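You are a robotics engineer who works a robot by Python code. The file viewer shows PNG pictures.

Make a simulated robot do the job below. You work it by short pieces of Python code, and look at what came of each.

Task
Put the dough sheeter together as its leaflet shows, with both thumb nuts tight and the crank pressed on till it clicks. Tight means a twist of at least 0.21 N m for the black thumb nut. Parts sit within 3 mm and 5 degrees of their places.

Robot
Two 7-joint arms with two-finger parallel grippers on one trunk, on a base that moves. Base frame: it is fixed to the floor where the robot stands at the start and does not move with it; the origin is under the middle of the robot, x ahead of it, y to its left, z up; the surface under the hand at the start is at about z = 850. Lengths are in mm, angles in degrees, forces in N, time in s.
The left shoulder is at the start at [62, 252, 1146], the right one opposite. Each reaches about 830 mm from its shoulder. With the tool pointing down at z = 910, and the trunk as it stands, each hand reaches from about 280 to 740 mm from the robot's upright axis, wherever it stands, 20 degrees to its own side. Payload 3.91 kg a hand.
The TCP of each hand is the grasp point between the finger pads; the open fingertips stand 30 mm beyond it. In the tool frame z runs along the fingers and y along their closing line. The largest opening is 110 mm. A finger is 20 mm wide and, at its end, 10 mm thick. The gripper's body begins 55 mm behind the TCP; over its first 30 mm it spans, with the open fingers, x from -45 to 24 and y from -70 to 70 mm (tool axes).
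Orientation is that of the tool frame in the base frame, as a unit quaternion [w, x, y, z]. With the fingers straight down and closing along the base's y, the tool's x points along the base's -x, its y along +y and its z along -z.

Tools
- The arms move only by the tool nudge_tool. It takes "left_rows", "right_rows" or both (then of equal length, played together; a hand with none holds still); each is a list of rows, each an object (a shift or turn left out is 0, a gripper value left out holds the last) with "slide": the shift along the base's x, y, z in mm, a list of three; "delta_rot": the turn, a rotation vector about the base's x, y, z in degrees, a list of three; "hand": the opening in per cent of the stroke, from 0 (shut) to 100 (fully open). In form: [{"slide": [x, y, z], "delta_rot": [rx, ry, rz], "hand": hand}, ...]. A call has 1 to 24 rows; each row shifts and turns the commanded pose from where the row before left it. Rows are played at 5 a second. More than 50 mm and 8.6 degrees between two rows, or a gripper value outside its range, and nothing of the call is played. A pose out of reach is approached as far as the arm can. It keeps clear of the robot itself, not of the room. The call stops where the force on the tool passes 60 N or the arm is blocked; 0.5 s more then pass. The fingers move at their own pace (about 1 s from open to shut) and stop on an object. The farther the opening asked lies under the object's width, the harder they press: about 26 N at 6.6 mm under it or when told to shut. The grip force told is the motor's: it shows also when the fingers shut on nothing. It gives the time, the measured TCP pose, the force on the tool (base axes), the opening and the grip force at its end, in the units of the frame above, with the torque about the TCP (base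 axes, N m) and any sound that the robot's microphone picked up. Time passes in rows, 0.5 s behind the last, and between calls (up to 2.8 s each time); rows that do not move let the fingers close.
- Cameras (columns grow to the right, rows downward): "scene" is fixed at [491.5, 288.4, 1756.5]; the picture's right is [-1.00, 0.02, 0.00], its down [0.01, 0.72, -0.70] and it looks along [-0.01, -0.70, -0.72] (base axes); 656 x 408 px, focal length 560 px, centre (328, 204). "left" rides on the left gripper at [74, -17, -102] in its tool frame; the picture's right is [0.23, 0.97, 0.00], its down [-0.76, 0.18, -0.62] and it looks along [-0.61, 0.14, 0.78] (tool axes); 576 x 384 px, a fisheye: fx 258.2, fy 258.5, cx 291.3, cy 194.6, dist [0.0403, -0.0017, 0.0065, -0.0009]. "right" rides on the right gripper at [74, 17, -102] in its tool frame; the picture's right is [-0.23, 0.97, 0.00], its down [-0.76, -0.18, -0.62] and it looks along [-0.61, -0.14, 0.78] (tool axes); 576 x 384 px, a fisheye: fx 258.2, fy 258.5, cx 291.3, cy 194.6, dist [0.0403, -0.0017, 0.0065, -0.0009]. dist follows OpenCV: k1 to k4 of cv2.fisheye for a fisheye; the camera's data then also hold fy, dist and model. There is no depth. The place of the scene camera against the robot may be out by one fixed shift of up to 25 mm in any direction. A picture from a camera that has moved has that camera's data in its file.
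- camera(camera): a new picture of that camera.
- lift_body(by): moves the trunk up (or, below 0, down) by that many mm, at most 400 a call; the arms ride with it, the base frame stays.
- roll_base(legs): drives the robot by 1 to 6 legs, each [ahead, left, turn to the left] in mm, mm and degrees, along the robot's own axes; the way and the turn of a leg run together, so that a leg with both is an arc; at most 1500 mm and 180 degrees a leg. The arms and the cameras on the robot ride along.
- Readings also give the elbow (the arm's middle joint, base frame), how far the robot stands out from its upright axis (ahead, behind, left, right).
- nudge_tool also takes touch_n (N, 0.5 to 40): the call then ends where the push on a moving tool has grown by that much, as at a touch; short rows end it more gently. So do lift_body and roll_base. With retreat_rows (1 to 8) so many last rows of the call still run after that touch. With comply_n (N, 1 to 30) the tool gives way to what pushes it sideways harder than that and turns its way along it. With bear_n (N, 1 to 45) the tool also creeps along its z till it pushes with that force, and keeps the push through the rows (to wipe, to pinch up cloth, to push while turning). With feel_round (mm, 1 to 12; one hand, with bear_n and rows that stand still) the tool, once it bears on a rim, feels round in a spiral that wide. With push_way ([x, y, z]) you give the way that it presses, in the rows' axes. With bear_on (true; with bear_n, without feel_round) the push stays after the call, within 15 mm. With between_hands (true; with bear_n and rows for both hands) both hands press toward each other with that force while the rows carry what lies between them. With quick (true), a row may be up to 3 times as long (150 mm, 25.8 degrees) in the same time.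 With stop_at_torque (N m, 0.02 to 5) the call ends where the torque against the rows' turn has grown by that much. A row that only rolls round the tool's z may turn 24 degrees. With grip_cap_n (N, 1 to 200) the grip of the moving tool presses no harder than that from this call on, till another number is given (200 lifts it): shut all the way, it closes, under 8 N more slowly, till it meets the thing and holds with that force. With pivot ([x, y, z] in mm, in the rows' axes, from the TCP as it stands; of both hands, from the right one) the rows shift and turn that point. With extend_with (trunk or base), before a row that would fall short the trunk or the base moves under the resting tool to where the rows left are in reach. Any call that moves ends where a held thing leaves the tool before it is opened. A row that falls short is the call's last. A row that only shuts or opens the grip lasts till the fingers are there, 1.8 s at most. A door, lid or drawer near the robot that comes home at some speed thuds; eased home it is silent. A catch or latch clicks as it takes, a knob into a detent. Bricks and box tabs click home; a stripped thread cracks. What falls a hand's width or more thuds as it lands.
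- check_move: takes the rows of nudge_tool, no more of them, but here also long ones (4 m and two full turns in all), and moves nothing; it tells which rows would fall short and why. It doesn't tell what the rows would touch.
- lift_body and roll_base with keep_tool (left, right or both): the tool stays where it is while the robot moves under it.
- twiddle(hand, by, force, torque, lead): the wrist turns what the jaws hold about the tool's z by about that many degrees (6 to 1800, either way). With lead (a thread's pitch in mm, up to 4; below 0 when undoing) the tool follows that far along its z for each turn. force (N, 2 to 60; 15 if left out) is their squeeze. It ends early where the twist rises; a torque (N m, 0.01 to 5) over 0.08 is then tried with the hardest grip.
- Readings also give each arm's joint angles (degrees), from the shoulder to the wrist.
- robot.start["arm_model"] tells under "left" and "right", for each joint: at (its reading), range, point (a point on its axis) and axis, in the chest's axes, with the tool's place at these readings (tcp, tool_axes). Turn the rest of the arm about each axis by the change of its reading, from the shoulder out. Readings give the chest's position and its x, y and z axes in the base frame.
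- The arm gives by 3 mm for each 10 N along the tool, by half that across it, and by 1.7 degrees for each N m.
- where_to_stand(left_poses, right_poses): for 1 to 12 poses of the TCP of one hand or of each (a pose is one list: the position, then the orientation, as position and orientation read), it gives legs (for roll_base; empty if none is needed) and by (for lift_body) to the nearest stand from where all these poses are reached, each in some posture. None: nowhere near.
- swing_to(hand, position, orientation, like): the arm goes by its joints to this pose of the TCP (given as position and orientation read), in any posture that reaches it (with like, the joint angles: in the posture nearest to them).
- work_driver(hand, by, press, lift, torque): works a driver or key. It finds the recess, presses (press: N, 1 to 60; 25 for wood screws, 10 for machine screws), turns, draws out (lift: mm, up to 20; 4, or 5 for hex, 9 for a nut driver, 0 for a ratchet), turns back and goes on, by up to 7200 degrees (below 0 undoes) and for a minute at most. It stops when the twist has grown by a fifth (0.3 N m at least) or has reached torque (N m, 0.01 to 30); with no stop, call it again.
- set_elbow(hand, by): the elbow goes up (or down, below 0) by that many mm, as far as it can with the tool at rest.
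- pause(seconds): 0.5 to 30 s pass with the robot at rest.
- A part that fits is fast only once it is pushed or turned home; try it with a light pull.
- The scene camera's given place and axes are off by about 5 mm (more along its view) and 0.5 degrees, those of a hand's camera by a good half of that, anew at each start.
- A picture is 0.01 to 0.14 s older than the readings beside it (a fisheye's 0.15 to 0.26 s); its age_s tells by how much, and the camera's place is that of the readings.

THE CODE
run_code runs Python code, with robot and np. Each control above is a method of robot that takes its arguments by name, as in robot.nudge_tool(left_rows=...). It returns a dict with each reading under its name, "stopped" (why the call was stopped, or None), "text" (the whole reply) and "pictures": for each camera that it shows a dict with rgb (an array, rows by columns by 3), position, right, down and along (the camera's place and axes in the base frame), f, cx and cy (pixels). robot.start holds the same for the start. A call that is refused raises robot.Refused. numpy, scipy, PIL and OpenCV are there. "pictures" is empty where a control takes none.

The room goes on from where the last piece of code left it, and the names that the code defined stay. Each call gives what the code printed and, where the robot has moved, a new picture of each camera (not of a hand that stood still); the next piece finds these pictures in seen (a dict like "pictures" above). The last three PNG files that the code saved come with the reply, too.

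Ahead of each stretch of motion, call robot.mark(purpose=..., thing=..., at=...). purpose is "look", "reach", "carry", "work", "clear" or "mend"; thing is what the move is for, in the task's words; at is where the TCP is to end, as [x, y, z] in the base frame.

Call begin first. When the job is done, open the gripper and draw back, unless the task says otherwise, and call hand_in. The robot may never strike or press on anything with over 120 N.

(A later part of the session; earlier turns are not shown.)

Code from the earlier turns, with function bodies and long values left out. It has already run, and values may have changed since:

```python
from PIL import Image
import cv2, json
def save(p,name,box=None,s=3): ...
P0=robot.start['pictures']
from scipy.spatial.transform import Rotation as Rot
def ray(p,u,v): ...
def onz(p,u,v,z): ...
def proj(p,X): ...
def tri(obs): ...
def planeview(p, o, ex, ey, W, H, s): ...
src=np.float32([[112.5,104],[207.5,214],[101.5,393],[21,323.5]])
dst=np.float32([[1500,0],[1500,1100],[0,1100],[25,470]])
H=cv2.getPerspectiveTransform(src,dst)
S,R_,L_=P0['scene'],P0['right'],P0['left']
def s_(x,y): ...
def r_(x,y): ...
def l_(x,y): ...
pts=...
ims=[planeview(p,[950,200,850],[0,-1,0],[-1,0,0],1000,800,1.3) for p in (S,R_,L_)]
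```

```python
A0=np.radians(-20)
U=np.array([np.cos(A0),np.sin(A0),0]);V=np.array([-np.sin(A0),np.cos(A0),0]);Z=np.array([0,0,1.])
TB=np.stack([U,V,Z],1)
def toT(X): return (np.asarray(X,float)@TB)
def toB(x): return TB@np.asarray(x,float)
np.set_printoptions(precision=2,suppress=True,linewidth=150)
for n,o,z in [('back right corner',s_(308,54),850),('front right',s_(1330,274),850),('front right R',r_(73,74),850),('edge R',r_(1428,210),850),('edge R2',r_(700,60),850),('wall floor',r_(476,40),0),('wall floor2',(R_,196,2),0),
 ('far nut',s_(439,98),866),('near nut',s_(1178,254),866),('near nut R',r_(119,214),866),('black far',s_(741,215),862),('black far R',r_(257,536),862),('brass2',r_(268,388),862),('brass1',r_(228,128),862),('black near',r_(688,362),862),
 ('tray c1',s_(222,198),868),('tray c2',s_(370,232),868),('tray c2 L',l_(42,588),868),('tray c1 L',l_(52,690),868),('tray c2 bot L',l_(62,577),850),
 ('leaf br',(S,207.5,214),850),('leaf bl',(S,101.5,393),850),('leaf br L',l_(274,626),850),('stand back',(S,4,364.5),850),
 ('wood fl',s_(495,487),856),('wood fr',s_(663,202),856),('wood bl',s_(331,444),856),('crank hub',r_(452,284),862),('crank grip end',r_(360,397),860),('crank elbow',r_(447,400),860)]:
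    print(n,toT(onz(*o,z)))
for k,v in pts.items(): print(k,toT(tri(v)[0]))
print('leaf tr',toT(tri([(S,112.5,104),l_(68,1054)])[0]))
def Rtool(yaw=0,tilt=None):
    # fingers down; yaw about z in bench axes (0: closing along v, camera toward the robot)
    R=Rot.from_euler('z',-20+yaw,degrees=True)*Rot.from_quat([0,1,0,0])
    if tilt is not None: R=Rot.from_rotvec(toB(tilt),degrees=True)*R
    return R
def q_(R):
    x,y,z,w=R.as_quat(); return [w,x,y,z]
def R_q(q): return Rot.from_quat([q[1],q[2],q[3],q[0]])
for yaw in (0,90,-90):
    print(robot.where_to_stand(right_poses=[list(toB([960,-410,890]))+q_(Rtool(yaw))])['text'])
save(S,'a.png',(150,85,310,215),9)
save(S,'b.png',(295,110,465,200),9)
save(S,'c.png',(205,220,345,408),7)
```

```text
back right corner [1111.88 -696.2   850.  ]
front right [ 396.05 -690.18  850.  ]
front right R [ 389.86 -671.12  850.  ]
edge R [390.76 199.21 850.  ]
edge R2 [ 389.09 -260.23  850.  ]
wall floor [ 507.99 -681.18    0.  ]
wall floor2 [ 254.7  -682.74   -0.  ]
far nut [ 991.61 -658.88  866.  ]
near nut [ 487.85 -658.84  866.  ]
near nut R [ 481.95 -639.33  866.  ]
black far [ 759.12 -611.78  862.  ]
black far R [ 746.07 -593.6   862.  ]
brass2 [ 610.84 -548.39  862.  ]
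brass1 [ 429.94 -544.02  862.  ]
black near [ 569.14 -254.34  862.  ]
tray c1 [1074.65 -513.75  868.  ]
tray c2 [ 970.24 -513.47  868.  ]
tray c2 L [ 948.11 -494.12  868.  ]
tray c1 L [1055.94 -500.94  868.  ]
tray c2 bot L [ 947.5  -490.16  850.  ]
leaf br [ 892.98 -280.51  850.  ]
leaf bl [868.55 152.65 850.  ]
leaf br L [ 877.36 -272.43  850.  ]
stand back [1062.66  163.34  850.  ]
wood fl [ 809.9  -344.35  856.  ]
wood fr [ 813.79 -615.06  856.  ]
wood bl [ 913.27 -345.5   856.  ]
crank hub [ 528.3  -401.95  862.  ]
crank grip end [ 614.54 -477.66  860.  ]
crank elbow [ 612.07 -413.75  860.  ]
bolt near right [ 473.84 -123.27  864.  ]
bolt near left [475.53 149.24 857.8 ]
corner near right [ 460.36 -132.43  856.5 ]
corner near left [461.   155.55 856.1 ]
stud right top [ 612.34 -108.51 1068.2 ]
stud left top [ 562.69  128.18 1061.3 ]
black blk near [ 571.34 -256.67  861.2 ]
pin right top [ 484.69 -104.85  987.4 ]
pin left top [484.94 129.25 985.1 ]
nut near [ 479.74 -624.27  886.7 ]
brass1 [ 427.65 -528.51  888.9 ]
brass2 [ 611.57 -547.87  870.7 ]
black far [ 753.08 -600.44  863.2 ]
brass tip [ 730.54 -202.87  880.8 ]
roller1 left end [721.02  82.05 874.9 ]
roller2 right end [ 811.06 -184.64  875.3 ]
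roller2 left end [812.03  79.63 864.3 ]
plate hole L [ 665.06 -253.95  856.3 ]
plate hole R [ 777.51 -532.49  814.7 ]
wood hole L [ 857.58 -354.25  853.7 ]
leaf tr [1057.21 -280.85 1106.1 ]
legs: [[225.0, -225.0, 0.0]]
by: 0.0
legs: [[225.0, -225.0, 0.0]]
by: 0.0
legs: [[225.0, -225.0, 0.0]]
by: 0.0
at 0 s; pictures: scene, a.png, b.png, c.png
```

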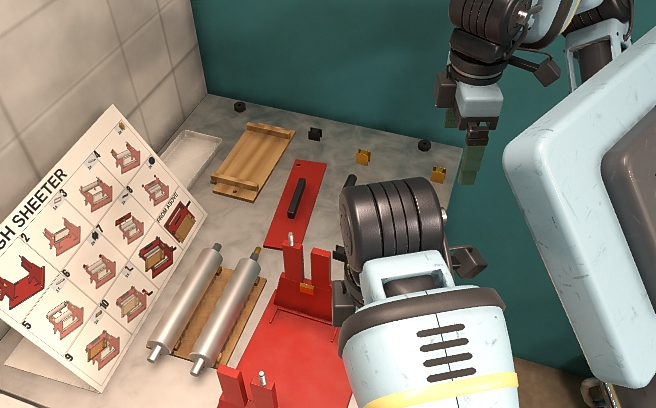

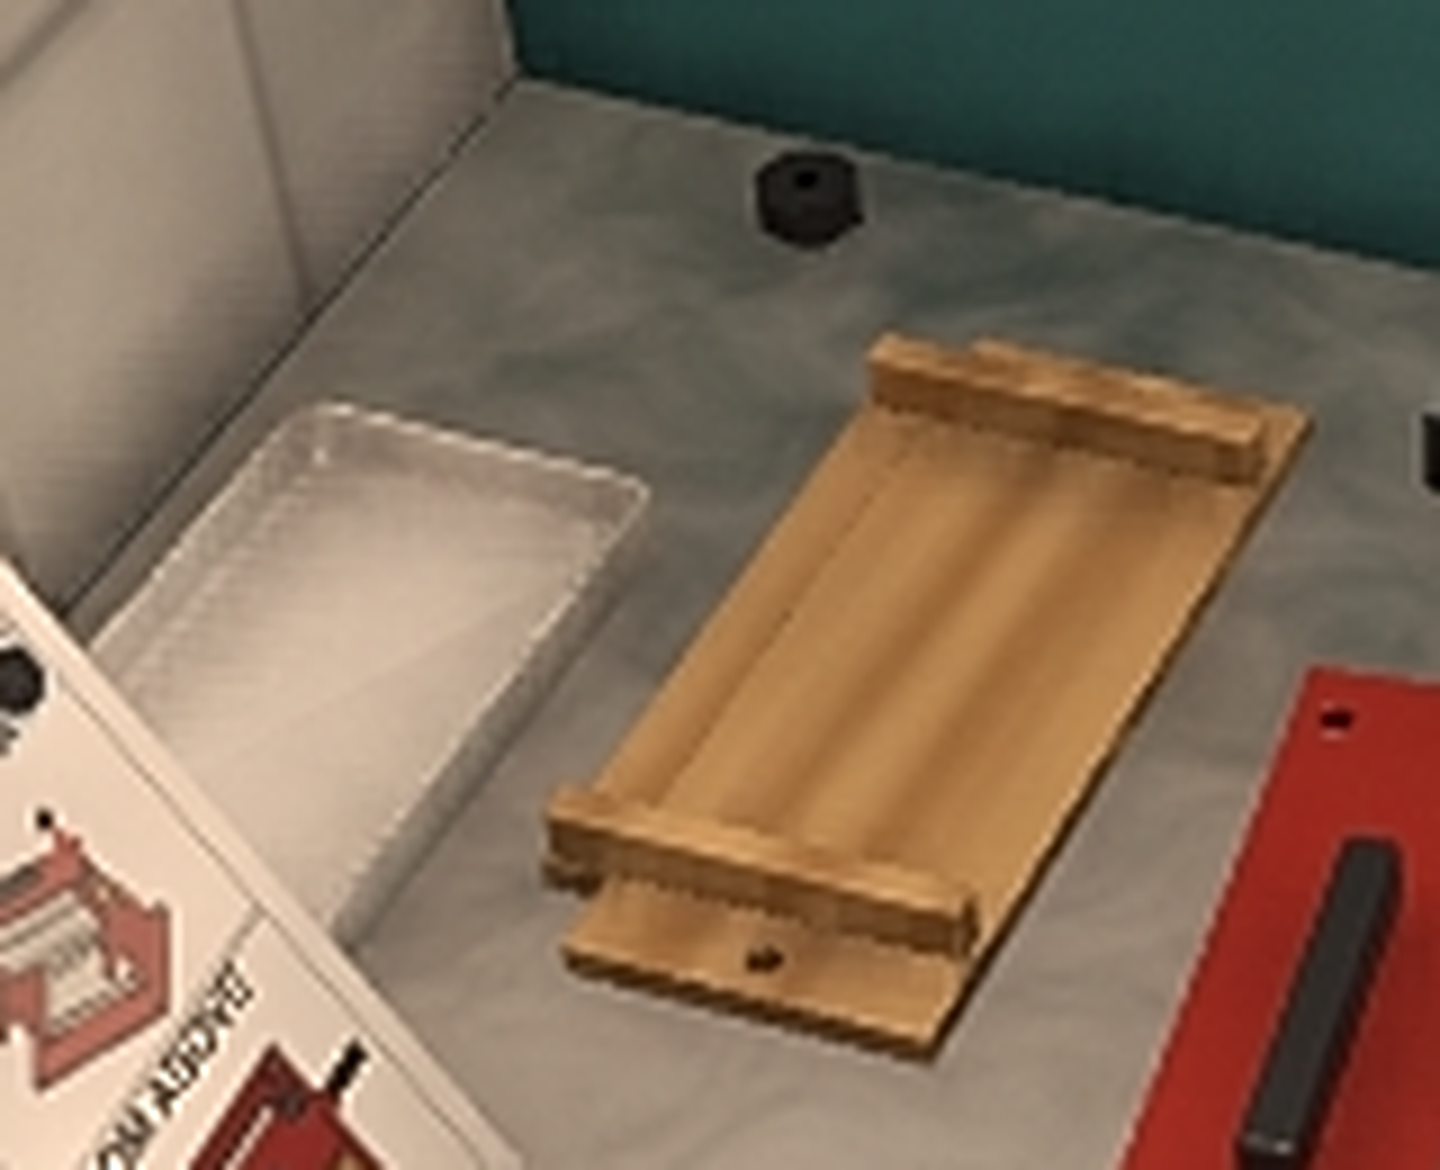

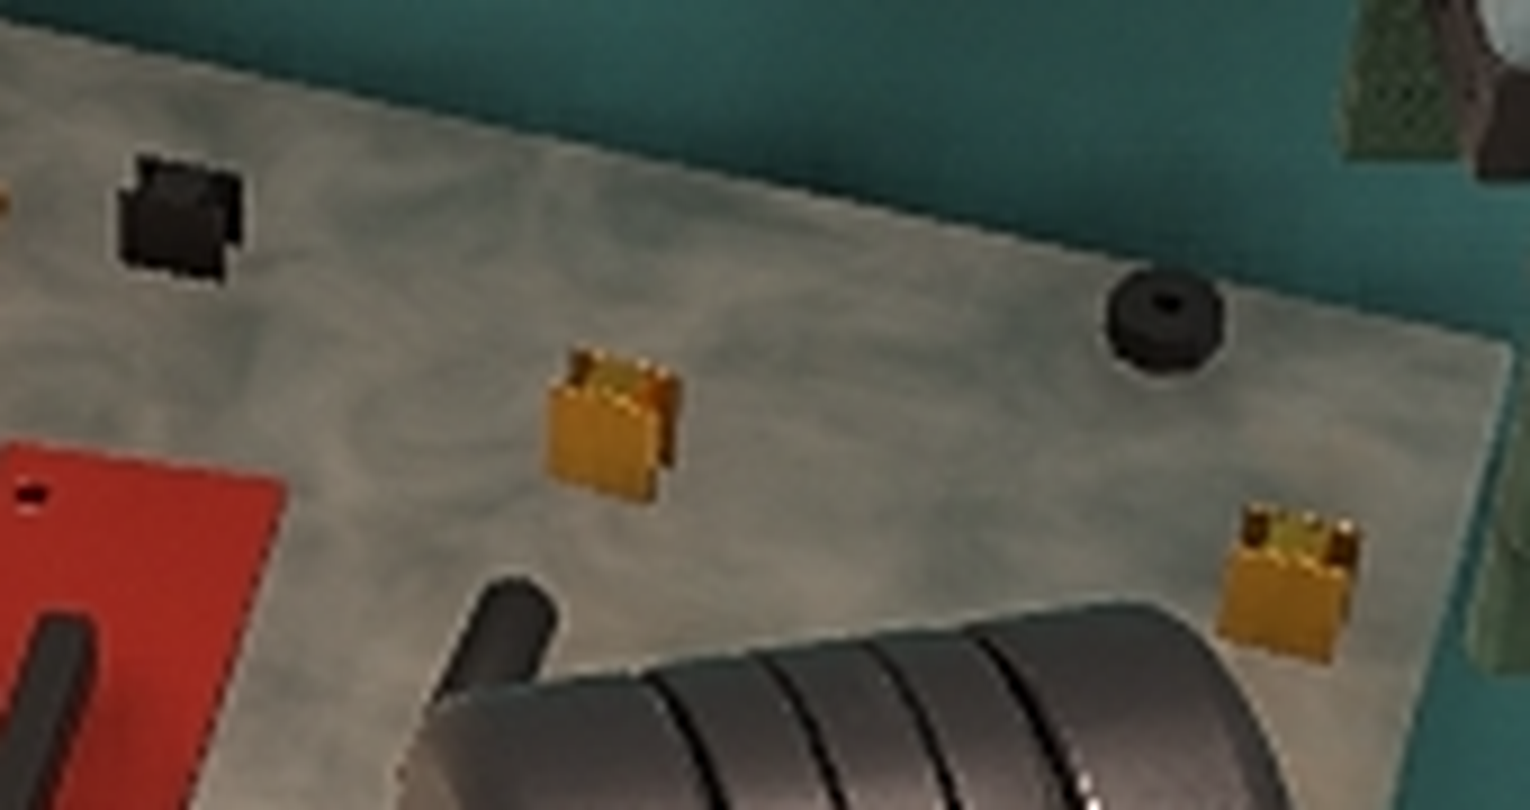

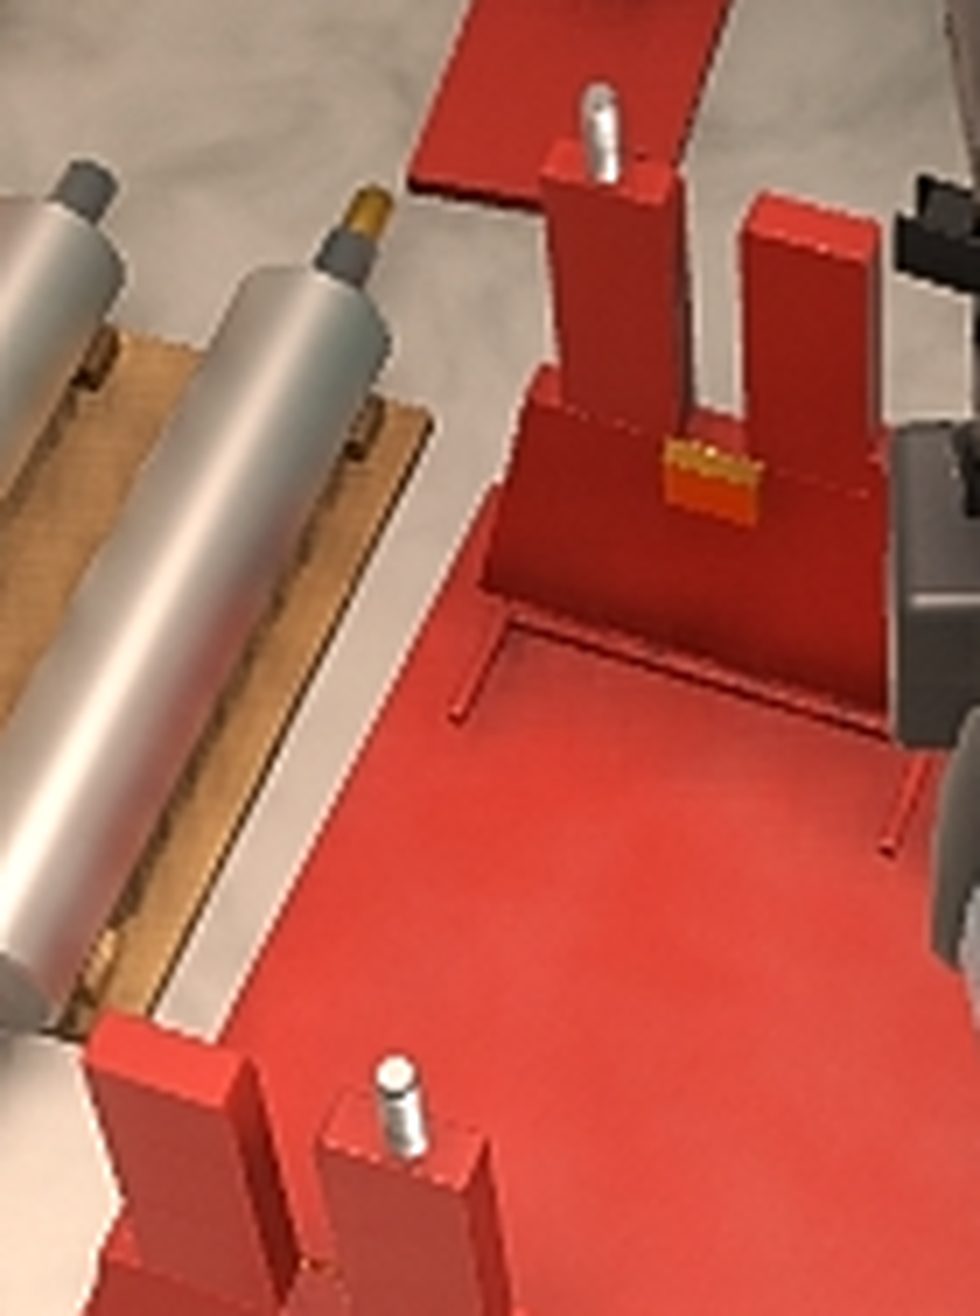

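```python
last=robot.start
def pose(h,r=None):
    r=r or last
    return np.array(r[h+'_position'],float),R_q(r[h+'_orientation'])
def chk(h,wps):
    p,R=pose(h);rows=[]
    for pt,Rn in wps:
        pn=toB(pt);rows.append({'slide':list(pn-p),'delta_rot':list((Rn*R.inv()).as_rotvec(degrees=True))});p,R=pn,Rn
    return robot.check_move(**{h+'_rows':rows})['text']
for x in (680,700,740,780,820,860,900,960):
    print(x,chk('right',[(toT([x,-252,890]),Rtool(20))]))
print(onz(S,590,390,0),onz(S,590,390,300),onz(S,590,390,1100))
for u in range(120,520,50): print(u,onz(R_,u,0,0),onz(R_,u,0,300),onz(R_,u,0,600))
im=(255*(R_['rgb']/255.)**0.6).astype(np.uint8)
save(im,'a.png',(0,0,576,200),2.6)
im=(255*(S['rgb']/255.)**0.6).astype(np.uint8)
save(im,'b.png',(400,0,656,408),3.5)
save(L_,'c.png',(276,0,576,384),3.5)
```

```text
680 right hand would fall short: row 1 (row 1: joint 1, 2 at its end (1 is at the shoulder); short by 72.0 mm and 0.0 degrees; another posture of the arm reaches the last pose; with extend_with the robot looks for a place from which the rows are in reach)
700 right hand would fall short: row 1 (row 1: joint 2 at its end (1 is at the shoulder); short by 96.0 mm and 0.0 degrees; another posture of the arm reaches the last pose; with extend_with the robot looks for a place from which the rows are in reach)
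740 right hand would fall short: row 1 (row 1: joint 2 at its end (1 is at the shoulder); short by 141.0 mm and 0.0 degrees; no clear posture reaches the last pose from here; it does with the base 100.0 mm ahead and 0.0 to the left; it does with the tool turned by [0.0, -30.0, 0.0] degrees about the base axes; with extend_with the robot looks for a place from which the rows are in reach)
780 right hand would fall short: row 1 (row 1: joint 2 at its end (1 is at the shoulder); short by 186.0 mm and 0.0 degrees; no clear posture reaches the last pose from here; it does with the base 100.0 mm ahead and 0.0 to the left and the trunk moved by -150.0; with extend_with the robot looks for a place from which the rows are in reach)
820 right hand would fall short: row 1 (row 1: joint 2 at its end (1 is at the shoulder); short by 231.0 mm and 0.0 degrees; no clear posture reaches the last pose from here; it does with the base 200.0 mm ahead and 0.0 to the left; with extend_with the robot looks for a place from which the rows are in reach)
860 right hand would fall short: row 1 (row 1: joint 2 at its end (1 is at the shoulder); short by 274.0 mm and 0.0 degrees; no clear posture reaches the last pose from here; it does with the base 200.0 mm ahead and 0.0 to the left and the trunk moved by -150.0; with extend_with the robot looks for a place from which the rows are in reach)
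900 right hand would fall short: row 1 (row 1: joint 2 at its end (1 is at the shoulder); short by 317.0 mm and 0.0 degrees; no clear posture reaches the last pose from here; it does with the base 300.0 mm ahead and 0.0 to the left; with extend_with the robot looks for a place from which the rows are in reach)
960 right hand would fall short: row 1 (row 1: joint 2 at its end (1 is at the shoulder); short by 380.0 mm and 0.0 degrees; no clear posture reaches the last pose from here; it does with the base 300.0 mm ahead and 0.0 to the left and the trunk moved by -150.0; with extend_with the robot looks for a place from which the rows are in reach)
[-390.46 -548.68    0.  ] [-239.83 -405.71  300.  ] [ 161.86  -24.46 1100.  ]
120 [ -184.68 -1122.1      0.  ] [ -95.33 -940.78  300.  ] [  -5.98 -759.45  600.  ]
170 [ -56.99 -853.71    0.  ] [   4.1  -731.78  300.  ] [  65.2  -609.85  600.  ]
220 [  38.74 -611.65    0.  ] [  78.65 -543.29  300.  ] [ 118.56 -474.92  600.  ]
270 [ 110.27 -381.74    0.  ] [ 134.36 -364.25  300.  ] [ 158.44 -346.76  600.  ]
320 [ 162.26 -152.37    0.  ] [ 174.84 -185.64  300.  ] [ 187.42 -218.9   600.  ]
370 [197.16  87.64   0.  ] [202.02   1.26 300.  ] [206.87 -85.12 600.  ]
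420 [215.71 351.09   0.  ] [216.46 206.41 300.  ] [217.21  61.74 600.  ]
470 [216.97 654.84   0.  ] [217.44 442.95 300.  ] [217.91 231.05 600.  ]
at 0 s; pictures: scene, a.png, b.png, c.png
```

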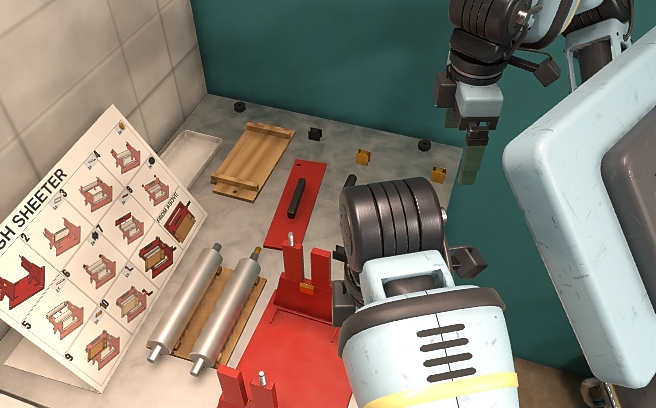

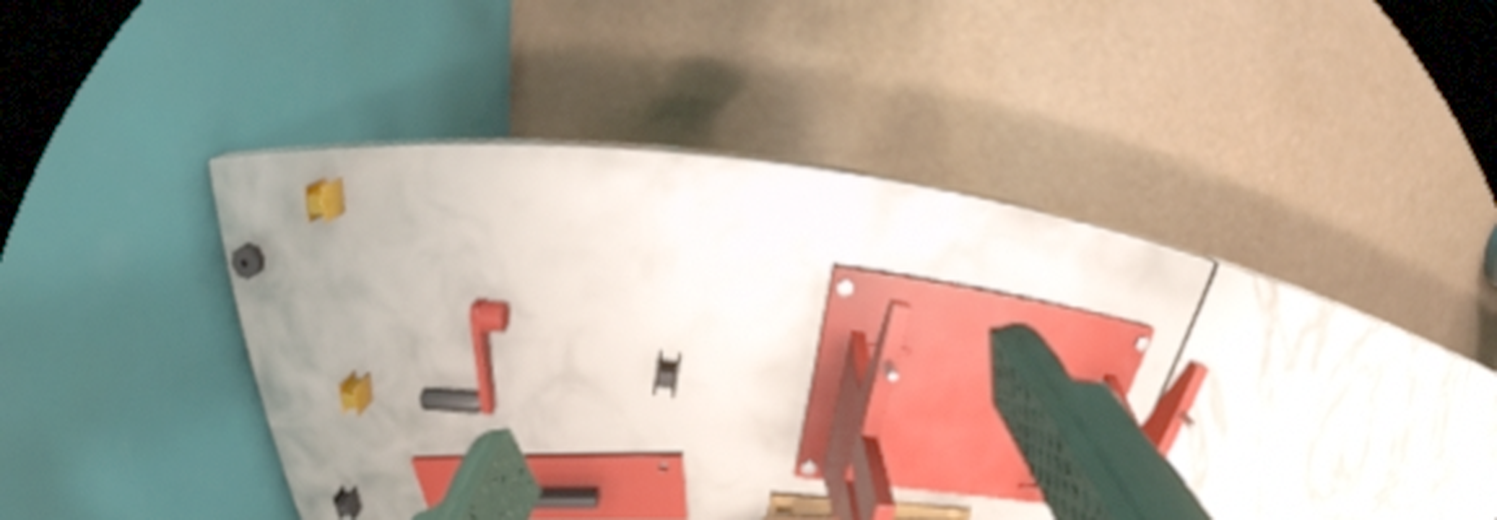

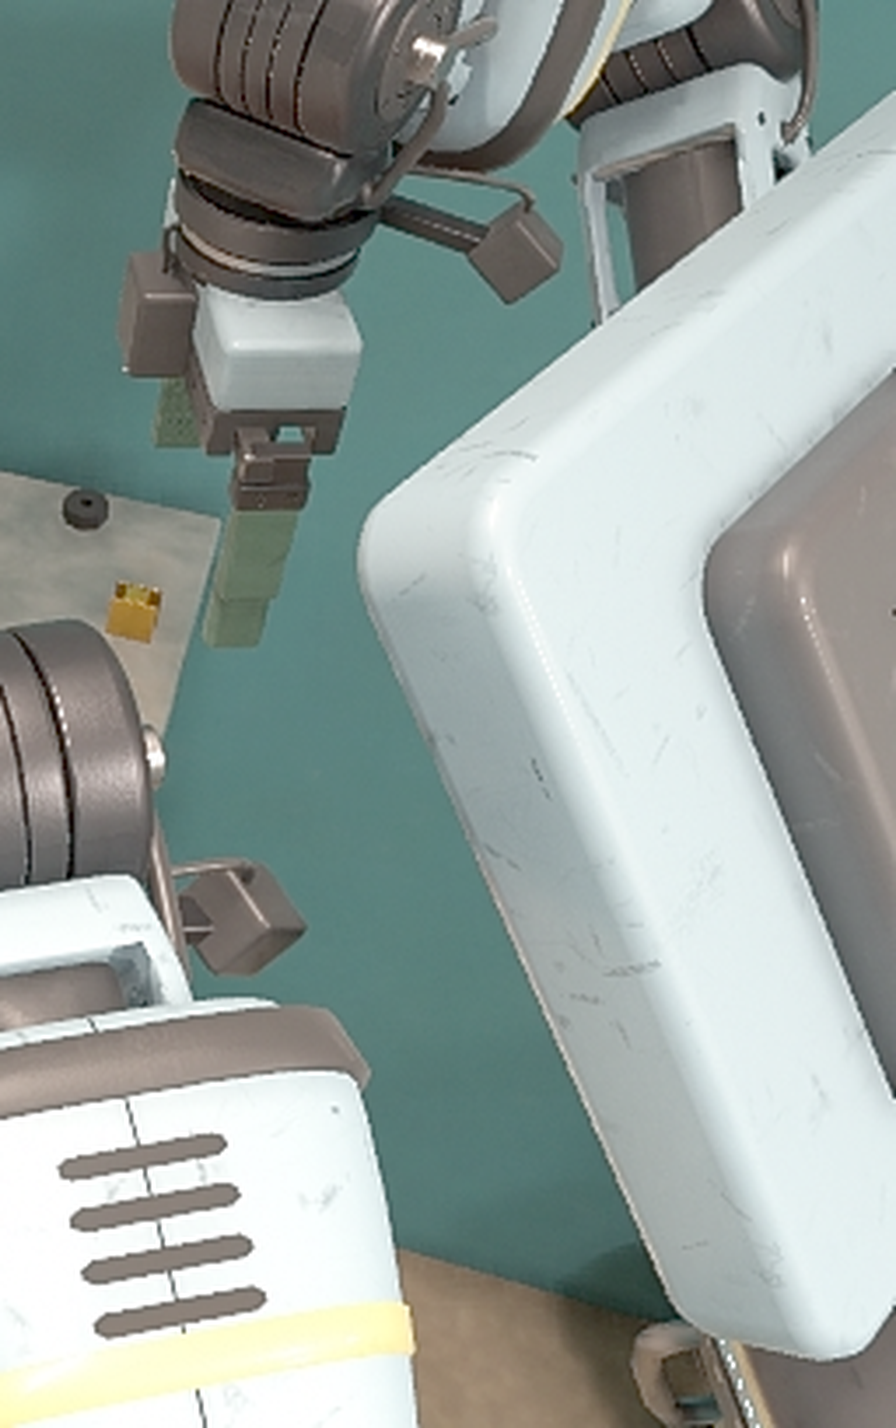

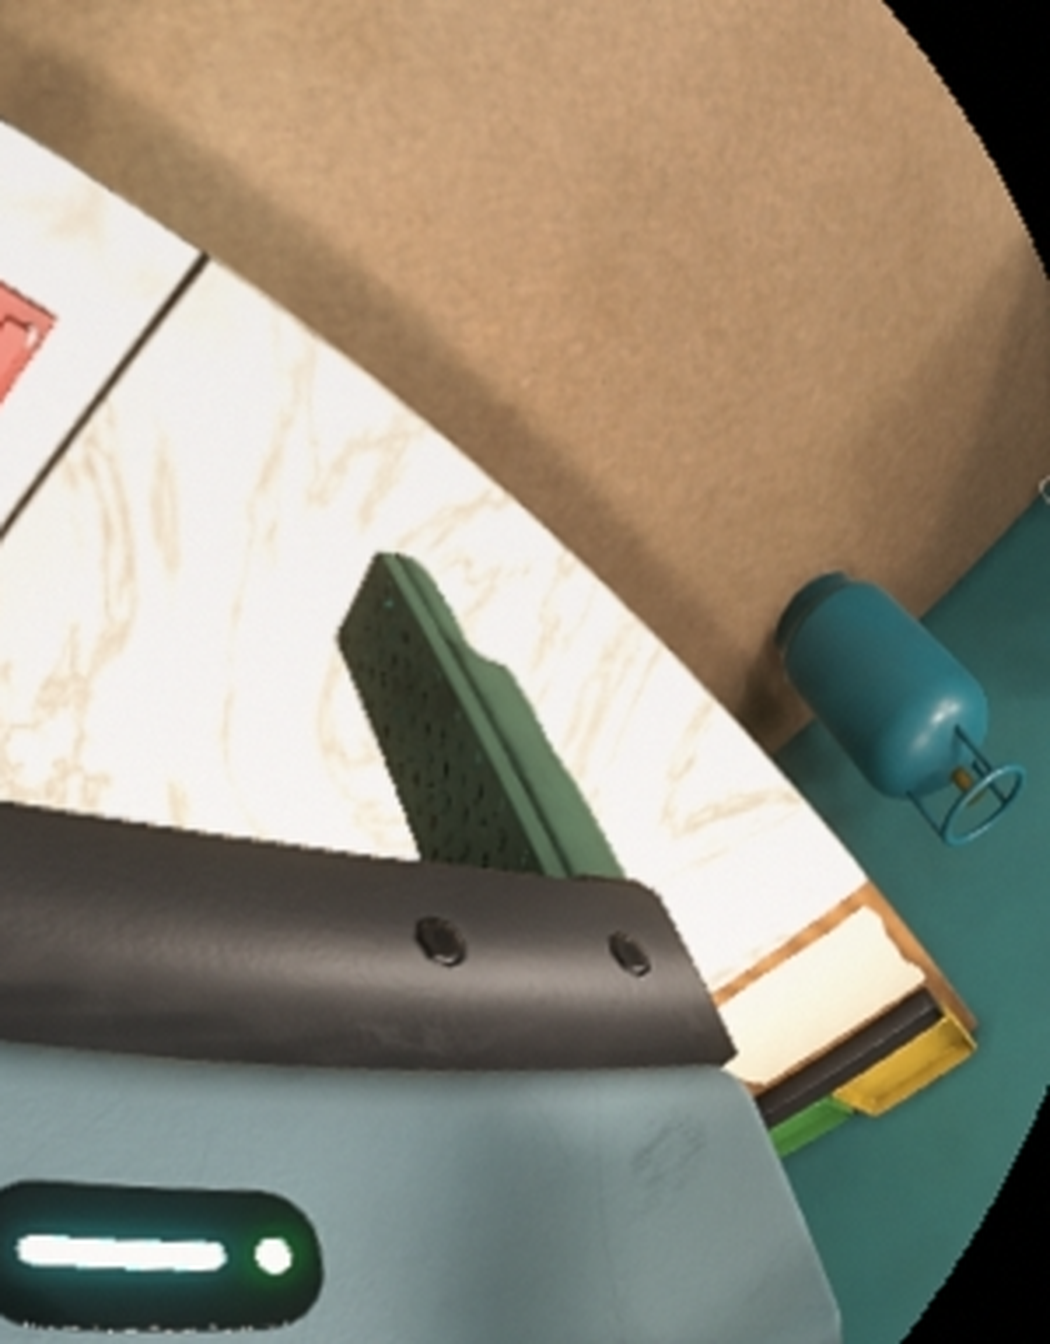

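```python
from scipy.optimize import least_squares
AM=robot.start['arm_model']
def fk_chest(h,q):
    m=AM[h];R=np.eye(3);t=np.zeros(3);P=[]
    for i in range(7):
        p=np.array(m['point'][i]);a=np.array(m['axis'][i]);a=a/np.linalg.norm(a)
        P.append(R@p+t)
        Ri=Rot.from_rotvec(a*np.radians(q[i]-m['at'][i])).as_matrix()
        t=t+R@(p-Ri@p);R=R@Ri
    return np.array(P),R@np.array(m['tcp'])+t,R@np.array(m['tool_axes']).T
def chest(r=None):
    r=r or last
    return np.array(r['chest position']),np.array(r['chest axes']).T
def chest_at(u,v,hd,cx=43.8,cz=1153.5,bow=25.9):
    Rb=Rot.from_euler('z',hd-20,degrees=True)
    return toB([u,v,0])+Rb.apply([cx,0,cz]),(Rb*Rot.from_euler('y',bow,degrees=True)).as_matrix()
def fk(h,q,ch=None):
    c,C=ch or chest();P,t,R=fk_chest(h,q)
    return P@C.T+c,C@t+c,C@R
for h in('left','right'):
    P,t,R=fk(h,last[h+'_joint angles']);print(P,t,R)
def ik(h,pt,R,q0,ch=None,w=0.02,elb=None):
    rg=np.array(AM[h]['range']);p=toB(pt)
    def f(q):
        P,t,Rm=fk(h,q,ch)
        e=[t-p,(Rot.from_matrix(Rm)*R.inv()).as_rotvec(degrees=True)*3,w*(q-np.array(q0))]
        return np.concatenate(e)
    s=least_squares(f,np.clip(q0,rg[:,0]+3,rg[:,1]-3),bounds=(rg[:,0]+2,rg[:,1]-2))
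    P,t,Rm=fk(h,s.x,ch)
    return s.x,np.linalg.norm(s.fun[:6]),toT(P[3]),toT(P[5])
for st in [(0,0,20),(250,-150,0),(300,-150,0)]:
  for pt,yaw in [((950,-400,890),90),((950,-400,890),-90),((587,11,900),90),((587,11,900),-90),((587,11,1120),90),((587,128,1100),0),((430,-544,885),0),((482,-639,880),-90),((980,-639,880),-90)]:
    q,e,el,wr=ik('right',pt,Rtool(yaw),[90,40,-60,60,-60,70,0],chest_at(*st))
    q2,e2,el2,wr2=ik('right',pt,Rtool(yaw),[90,40,60,60,60,70,0],chest_at(*st))
    print(st,pt,yaw,q.round(),round(e,1),el.round(),'|',q2.round(),round(e2,1),el2.round())
```

```text
[[  60.89  181.8  1144.76]
 [  60.89  251.8  1144.76]
 [ 148.39  262.78 1191.63]
 [ 352.87  258.94 1307.17]
 [ 395.31  174.7  1347.86]
 [ 430.85  -22.35 1407.38]
 [ 430.81  -22.44 1352.37]] [ 430.93  -22.52 1217.35] [[-1. -0.  0.]
 [-0.  1. -0.]
 [-0. -0. -1.]]
[[  60.89 -182.2  1144.76]
 [  60.89 -252.2  1144.76]
 [  58.77 -335.21 1200.27]
 [  76.24 -518.04 1346.54]
 [ 152.12 -465.79 1392.26]
 [ 292.11 -318.65 1441.18]
 [ 292.07 -318.63 1386.17]] [ 292.12 -318.47 1251.19] [[-1.  0.  0.]
 [ 0.  1.  0.]
 [-0.  0. -1.]]
(0, 0, 20) (950, -400, 890) 90 [ 105.   37.  -68.   11. -110.   56.   84.] 130.3 [ 468. -290. 1105.] | [106.  28.  74.  11. 115.  56.  71.] 130.3 [ 468. -290. 1105.]
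(0, 0, 20) (950, -400, 890) -90 [ 109.   38. -100.   11.  -80.   53.  -96.] 130.3 [ 468. -290. 1105.] | [ 105.   28.   61.   11.  128.   57. -108.] 130.3 [ 468. -290. 1105.]
(0, 0, 20) (587, 11, 900) 90 [  98.   34.  -73.   89. -105.   96.  162.] 0.0 [ 464. -271. 1063.] | [136. -21. 145.  69.  54.  71.  82.] 57.9 [ 396.  -14. 1231.]
(0, 0, 20) (587, 11, 900) -90 [106.  35. -84.  89. -98.  90. -17.] 0.0 [ 470. -274. 1097.] | [ 63. -21.  10.  92. 151. 113. -83.] 44.9 [304. -36. 912.]
(0, 0, 20) (587, 11, 1120) 90 [131.  32. -84.  82. -79. 105. 162.] 0.0 [ 466. -260. 1224.] | [ 82. -21.   7.  96. 143. 113.  92.] 129.4 [363. -13. 994.]
(0, 0, 20) (587, 128, 1100) 0 [ 126.   12.  -81.   62.  -86.  105. -109.] 0.0 [ 464. -143. 1210.] | [149. -21. 145.  50.  56.  94. 170.] 98.1 [ 372.  -23. 1295.]
(0, 0, 20) (430, -544, 885) 0 [ 102.  117.  -95.  106.  -90.   71. -170.] 6.3 [ 137. -549. 1173.] | [114.  20. 101. 104.  94.  80.  75.] 0.0 [ 477. -244. 1131.]
(0, 0, 20) (482, -639, 880) -90 [  82.  106.  -84.   74.  -74.   67. -104.] 0.0 [ 211. -541. 1181.] | [  77.   35.   81.   74.  131.  109. -170.] 0.0 [ 408. -350.  990.]
(0, 0, 20) (980, -639, 880) -90 [ 102.   51.  -77.   11.  -99.   40. -108.] 216.7 [ 439. -365. 1095.] | [  99.   42.   54.   11.  142.   44. -122.] 216.7 [ 439. -365. 1095.]
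(250, -150, 0) (950, -400, 890) 90 [110.   8. -90.  18. -91.  84. 100.] 0.0 [ 644. -421. 1111.] | [110.  -9.  90.  18.  91.  84.  81.] 0.1 [ 643. -380. 1111.]
(250, -150, 0) (950, -400, 890) -90 [110.   9. -90.  19. -91.  84. -80.] 0.2 [ 644. -423. 1111.] | [110.  -9.  89.  18.  91.  84. -99.] 0.1 [ 644. -381. 1111.]
(250, -150, 0) (587, 11, 900) 90 [ 143.  -21. -124.   89.  -47.   49.  170.] 26.9 [ 587. -259. 1269.] | [139. -21. 145. 142.  95. 101. -24.] 387.8 [ 613. -299. 1246.]
(250, -150, 0) (587, 11, 900) -90 [110. -14. -94.  89. -96.  87.  13.] 0.0 [ 626. -295. 1108.] | [ 37. -21. -59. 110. 162. 113. -39.] 85.8 [ 384. -259.  852.]
(250, -150, 0) (587, 11, 1120) 90 [ 166.  -16. -109.   82.  -34.   73.  170.] 0.0 [ 518. -282. 1378.] | [ 130.  -16.  -73.   82.  -78.  104. -169.] 0.0 [ 614. -285. 1227.]
(250, -150, 0) (587, 128, 1100) 0 [143. -21. -90.  73. -64.  76. -86.] 50.0 [ 579. -255. 1282.] | [143. -21. -90.  73. -64.  76. -86.] 50.0 [ 579. -255. 1282.]
(250, -150, 0) (430, -544, 885) 0 [  73.  113.  -78.  142.  -90.   62. -152.] 46.9 [ 240. -719. 1221.] | [102. -18. 100. 142.  98.  94.  54.] 46.9 [ 628. -329. 1064.]
(250, -150, 0) (482, -639, 880) -90 [ 78. 115. -80. 135. -97.  61. -67.] 0.0 [ 224. -715. 1221.] | [  53.  -17.   63.  139.  137.  113. -170.] 62.9 [ 473. -327.  862.]
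(250, -150, 0) (980, -639, 880) -90 [ 109.   25.  -90.   11.  -90.   72. -104.] 47.7 [ 625. -513. 1106.] | [ 108.   14.   85.   11.  100.   73. -115.] 47.7 [ 625. -513. 1106.]
(300, -150, 0) (950, -400, 890) 90 [106.  27. -83.  57. -99.  88. 120.] 0.0 [ 669. -526. 1097.] | [ 92. -21.  48.  57. 128. 102.  67.] 0.0 [ 661. -303. 1033.]
(300, -150, 0) (950, -400, 890) -90 [109.  27. -88.  57. -95.  86. -60.] 0.0 [ 670. -526. 1106.] | [  92.  -21.   48.   57.  128.  102. -113.] 0.0 [ 661. -303. 1033.]
(300, -150, 0) (587, 11, 900) 90 [ 147.  -21. -123.   97.  -43.   43.  170.] 41.7 [ 628. -259. 1288.] | [134. -21. 145. 142.  93. 102. -26.] 384.5 [ 670. -299. 1221.]
(300, -150, 0) (587, 11, 900) -90 [109. -15. -95.  96. -97.  88.  22.] 0.0 [ 672. -285. 1106.] | [ 30. -21. -63. 114. 162. 113. -37.] 80.2 [ 399. -258.  846.]
(300, -150, 0) (587, 11, 1120) 90 [ 168.  -16. -106.   86.  -31.   72.  170.] 16.0 [ 560. -282. 1386.] | [ 129.  -17.  -71.   89.  -77.  104. -160.] 0.0 [ 661. -277. 1227.]
(300, -150, 0) (587, 128, 1100) 0 [148. -21. -90.  80. -60.  72. -80.] 51.0 [ 617. -255. 1302.] | [148. -21. -90.  80. -60.  72. -80.] 51.0 [ 617. -255. 1302.]
(300, -150, 0) (430, -544, 885) 0 [  72.  124.  -88.  142.  -85.   53. -168.] 64.2 [ 247. -696. 1255.] | [106.  -3. 107. 142.  95.  91.  40.] 64.2 [ 689. -412. 1080.]
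(300, -150, 0) (482, -639, 880) -90 [ 76. 124. -86. 140. -99.  55. -71.] 0.0 [ 238. -694. 1250.] | [  46.  -16.   66.  142.  143.  113. -170.] 75.0 [ 484. -334.  841.]
(300, -150, 0) (980, -639, 880) -90 [ 109.   26.  -89.   11.  -90.   79. -105.] 15.9 [ 672. -521. 1106.] | [ 109.   16.   90.   11.   93.   80. -117.] 15.9 [ 672. -521. 1106.]
at 0 s; pictures: none, as the robot has not moved
```

```python
from scipy.spatial.transform import Slerp
def path_rows(h,wps,v=45,w=8,blend=40,ease=True,start=None):
    """wps: list of (bench point or None, Rot or None, hand or None)."""
    p,R=start or pose(h)
    hd=last[h+'_gripper_width']/1.1
    Ps=[p];Rs=[R];Hs=[None]
    for wp in wps:
        wp=list(wp)+[None]*(3-len(wp))
        Ps.append(toB(wp[0]) if wp[0] is not None else Ps[-1]);Rs.append(wp[1] if wp[1] is not None else Rs[-1]);Hs.append(wp[2])
    n=len(Ps);Ps=np.array(Ps)
    seg=[max(np.linalg.norm(Ps[i+1]-Ps[i]),1e-6) for i in range(n-1)]
    ss=np.linspace(0,n-1,200*(n-1)+1)
    X=np.stack([np.interp(ss,range(n),Ps[:,k]) for k in range(3)],1)
    for i in range(1,n-1):
        b=min(blend,seg[i-1]*.5,seg[i]*.5);a0=b/seg[i-1];a1=b/seg[i]
        A=Ps[i]+(Ps[i-1]-Ps[i])*a0;B=Ps[i]+(Ps[i+1]-Ps[i])*a1
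        m=(ss>i-a0)&(ss<i+a1)
        t=np.where(ss[m]<i,(ss[m]-(i-a0))/a0*.5,.5+(ss[m]-i)/a1*.5)[:,None]
        X[m]=(1-t)**2*A+2*t*(1-t)*Ps[i]+t**2*B
    sl=Slerp(range(n),Rot.concatenate(Rs));RR=sl(ss)
    dt=np.maximum(np.linalg.norm(np.diff(X,axis=0),axis=1)/v,np.degrees((RR[1:]*RR[:-1].inv()).magnitude())/w)+1e-9
    T=np.concatenate([[0],np.cumsum(dt)])
    N=1
    while True:
        wt=np.array([min(1,(i+1)*.4,(N-i)*.3) if ease else 1 for i in range(N)])
        if wt.sum()>=T[-1]-1e-5:break
        N+=1
    tt=np.concatenate([[0],np.cumsum(wt)])/wt.sum()*T[-1]
    sk=np.clip(np.interp(tt,T,ss),0,n-1)
    Xk=np.stack([np.interp(sk,ss,X[:,k]) for k in range(3)],1);Rk=sl(sk)
    rows=[]
    for i in range(N):
        r={'slide':[float(a) for a in Xk[i+1]-Xk[i]],'delta_rot':[float(a) for a in (Rk[i+1]*Rk[i].inv()).as_rotvec(degrees=True)]}
        j=min(n-1,int(np.ceil(sk[i+1]-1e-6)));hh=[a for a in Hs[:j+1] if a is not None]
        if hh:r['hand']=float(hh[-1])
        rows.append(r)
    return rows
def show(h='right',r=None):
    r=r or last;p,R=pose(h,r);M=TB.T@R.as_matrix()
    yaw=np.degrees(np.arctan2(-M[0,1],M[1,1]))
    b=r['robot x, y, heading']
    print(f"[{h}] t={r['t']} tcp",toT(p).round(1),'yaw %.1f'%yaw,'z',M[:,2].round(3).tolist(),'F',toT(r[h+'_wrist_force']).round(1),'T',toT(r[h+'_ft_torque']).round(2),'w',r[h+'_gripper_width'],'g',r[h+'_gripper_force'],'\n   elbow',toT(r[h+'_elbow']).round(),'q',r[h+'_joint angles'],'base',toT([b[0],b[1],0])[:2].round(1),round(b[2]+20,1),'stopped:',r['stopped'])
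    known=('t:','left_','right_','trunk','robot x','stands','chest')
    ex=[l for l in r['text'].split('\n') if not l.startswith(known) or 'mean' in l]
    if ex:print('   ',ex)
PICS=[]
def keep(r,tag=''):
    global last
    if 'right_position' in r:last=r
    for k,p in r.get('pictures',{}).items():
        p=dict(p);p['cam']=k;p['tag']=tag;p['t']=last['t'];PICS.append(p)
    return r
def go(wps,h='right',v=45,w=8,blend=40,ease=True,pre=[],post=[],**kw):
    rows=pre+path_rows(h,wps,v,w,blend,ease)+post
    assert len(rows)<=24,len(rows)
    c=robot.check_move(**{h+'_rows':rows})['text']
    if 'short' in c and 'no row' not in c:
        print('CHECK',c);raise RuntimeError('short')
    keep(robot.nudge_tool(**{h+'_rows':rows},**kw));show(h);return last
def mark(p,t,at):robot.mark(purpose=p,thing=t,at=[float(round(a,1)) for a in toB(at)])
def snap(*cams):
    out=[]
    for c in cams:
        r=robot.camera(camera=c);p=dict(r['pictures'][c]);p['cam']=c
        if c!='scene':p['tcp'],p['R']=pose(c)
        p['base']=last['robot x, y, heading']
        out.append(p)
    return out if len(out)>1 else out[0]
LP=([400,400,1180],Rtool(-90,[-35,0,0]))
rows=path_rows('left',[LP]);print(len(rows),robot.check_move(left_rows=rows)['text'])
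q0=np.array(last['right_joint angles'])
for g in ([140,20,-120,60,-50,80,-60],[130,30,-100,60,-70,80,-60]):
    q,e,el,wr=ik('right',(660,-346,1110),Rtool(-90),g);print(q,e,el,wr)
    for t in np.linspace(0,1,9):
        P,tc,Rm=fk('right',q0+(q-q0)*t);print(toT(P[3]).round(),toT(P[5]).round(),toT(tc).round())
```

```text
17 left hand would fall short: row 10, 11, 12, 13, 14, 15, 16, 17 (row 10: joint 6, 7 at its end (1 is at the shoulder); short by 4.0 mm and 2.0 degrees; another posture of the arm reaches the last pose; with extend_with the robot looks for a place from which the rows are in reach)
[ 162.29   62.11 -132.86   71.49  -71.15   96.15  -67.43] 0.009758724123795656 [ 367.96 -436.46 1257.45] [ 660.05 -345.95 1300.  ]
[ 249. -461. 1347.] [ 383. -200. 1441.] [ 383. -199. 1251.]
[ 222. -501. 1300.] [ 418. -303. 1434.] [ 421. -266. 1247.]
[ 218. -526. 1246.] [ 451. -388. 1394.] [ 456. -319. 1217.]
[ 235. -533. 1196.] [ 493. -437. 1337.] [ 493. -345. 1171.]
[ 268. -526. 1162.] [ 541. -443. 1282.] [ 532. -341. 1122.]
[ 309. -506. 1152.] [ 589. -417. 1246.] [ 569. -319. 1085.]
[ 345. -482. 1167.] [ 628. -379. 1237.] [ 604. -300. 1066.]
[ 367. -457. 1205.] [ 652. -350. 1256.] [ 635. -305. 1072.]
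[ 368. -436. 1257.] [ 660. -346. 1300.] [ 660. -346. 1110.]
[ 145.02   66.27 -104.64   71.49  -82.92  105.14  -65.33] 0.005926266163702722 [ 378.91 -442.19 1216.2 ] [ 660.04 -345.95 1300.  ]
[ 249. -461. 1347.] [ 383. -200. 1441.] [ 383. -199. 1251.]
[ 225. -498. 1305.] [ 413. -293. 1440.] [ 422. -264. 1253.]
[ 220. -522. 1256.] [ 442. -376. 1413.] [ 455. -322. 1232.]
[ 231. -532. 1210.] [ 477. -432. 1368.] [ 489. -359. 1193.]
[ 258. -529. 1173.] [ 520. -454. 1320.] [ 526. -371. 1149.]
[ 294. -514. 1154.] [ 566. -444. 1282.] [ 564. -363. 1111.]
[ 331. -493. 1156.] [ 608. -413. 1265.] [ 600. -346. 1087.]
[ 362. -467. 1177.] [ 641. -376. 1271.] [ 633. -337. 1086.]
[ 379. -442. 1216.] [ 660. -346. 1300.] [ 660. -346. 1110.]
at 0 s; pictures: scene
```

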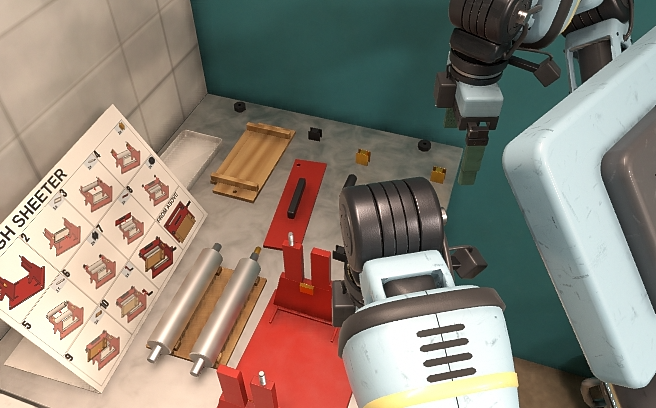

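```python
for LP in [([400,380,1190],Rtool(10,[-40,0,0])),([380,380,1190],Rtool(0,[-40,0,0])),([380,380,1170],Rtool(20,[-40,0,0]))]:
    rows=path_rows('left',[LP]);print(len(rows),robot.check_move(left_rows=rows)['text'],ik('left',*LP,last['left_joint angles']))
```

```text
8 every row is in reach (array([ 122.31,   44.96,  -65.56,   79.92,  -51.1 ,  102.82, -139.38]), np.float64(0.008195726749913427), array([ 133.92,  546.41, 1185.52]), array([ 400.  ,  502.21, 1335.53]))
8 every row is in reach (array([ 120.76,   47.87,  -63.14,   84.82,  -50.47,  102.69, -147.08]), np.float64(0.00976471612638757), array([ 119.38,  554.98, 1178.86]), array([ 380.  ,  502.21, 1335.53]))
8 every row is in reach (array([ 121.95,   50.05,  -68.9 ,   86.9 ,  -49.04,   98.82, -129.88]), np.float64(0.008698072913406402), array([ 108.66,  559.92, 1180.27]), array([ 380.  ,  502.21, 1315.53]))
at 0 s; pictures: scene
```

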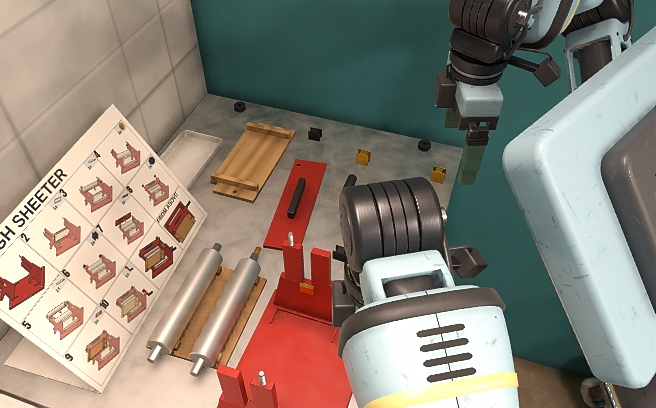

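```python
LP=([400,380,1190],Rtool(10,[-40,0,0]))
mark('clear','left hand away from the sheeter frame',LP[0])
go([LP],'left')
tgt=(660,-346,1110)
mark('reach','tray',tgt)
keep(robot.swing_to(hand='right',position=list(toB(tgt)),orientation=q_(Rtool(-90)),like=[150,65,-112,71,-80,102,-66]));show()
```

```text
[left] t=2.1 tcp [ 400.8  379.9 1189.7] yaw 13.0 z [-0.001, -0.644, -0.765] F [ 0.1 -0.9 -0.9] T [-0.01 -0.   -0.03] w 110.1 g 0.0 
   elbow [ 126.  545. 1195.] q [125.6, 45.8, -70.3, 79.9, -48.7, 101.2, -140.9] base [-0.2 -2.1] 19.9 stopped: None
    ["left joints allow a turn about the tool's z of: [40.0, -340.0]"]
[right] t=7.7 tcp [ 660.4 -345.3 1109.7] yaw -90.0 z [0.0, 0.0, -1.0] F [ 0.1  0.7 -0.2] T [-0.03  0.01 -0.02] w 110.1 g 0.0 
   elbow [ 375. -444. 1227.] q [150.1, 65.7, -112.5, 71.7, -80.0, 102.7, -65.7] base [-0.2 -2.1] 19.9 stopped: None
at 8 s; pictures: scene, right, left
```

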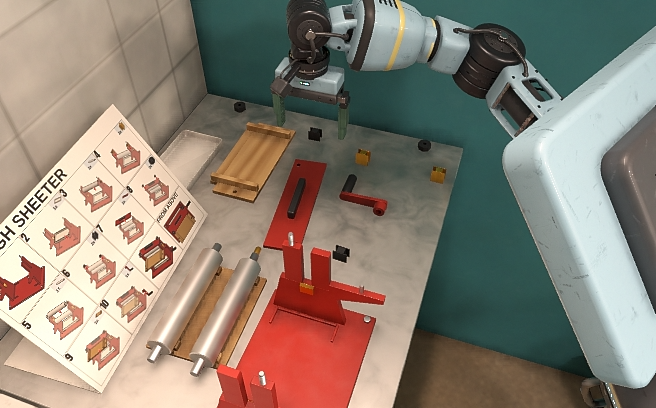

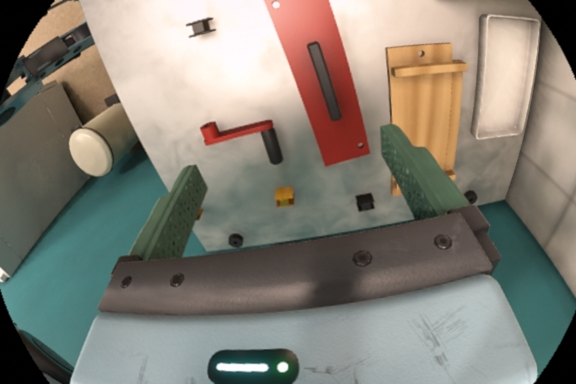

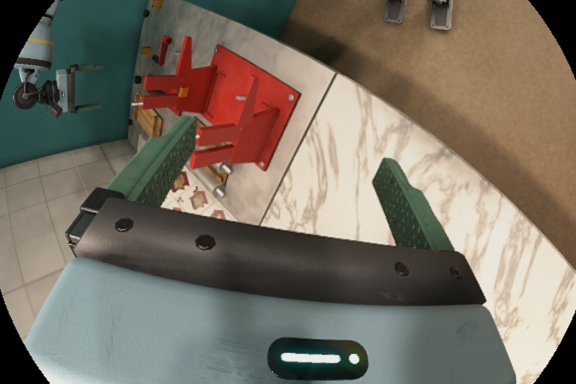

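```python
S1,R1,L1=snap('scene','right','left')
for p,h in((R_,'right'),(L_,'left')):
    p['cam']=h;p['tcp'],p['R']=pose(h,robot.start);p['base']=robot.start['robot x, y, heading']
S['cam']='scene'
def gam(p,g=.7):return (255*(p['rgb']/255.)**g).astype(np.uint8)
save(gam(R1),'a.png',(0,0,300,300),4.5)
save(gam(R1),'b.png',(260,0,560,260),5)
save(gam(L1),'c.png',(100,0,480,240),4)
for uv in [(396,22),(441,28)]:print('foot',toT(onz(L1,*uv,0)),onz(L1,*uv,0))
for uv,z in [((113,100),0),((125,105),0),((137,135),0),((90,152),300),((90,152),400),((90,152),500),((70,140),400)]:print(uv,toT(onz(R1,*uv,z)))
print(last['stands out'])
```

```text
foot [117.13 -65.29   0.  ] [  87.74 -101.41    0.  ]
foot [ 40.56 138.33   0.  ] [ 85.42 116.11   0.  ]
(113, 100) [-329.74 -361.29    0.  ]
(125, 105) [-269.28 -415.09    0.  ]
(137, 135) [-289.61 -600.15    0.  ]
(90, 152) [-365.78 -511.09  300.  ]
(90, 152) [-251.65 -485.23  400.  ]
(90, 152) [-137.53 -459.37  500.  ]
(70, 140) [-326.41 -398.39  400.  ]
[607.0, 287.0, 546.0, 620.0]
at 8 s; pictures: a.png, b.png, c.png
```

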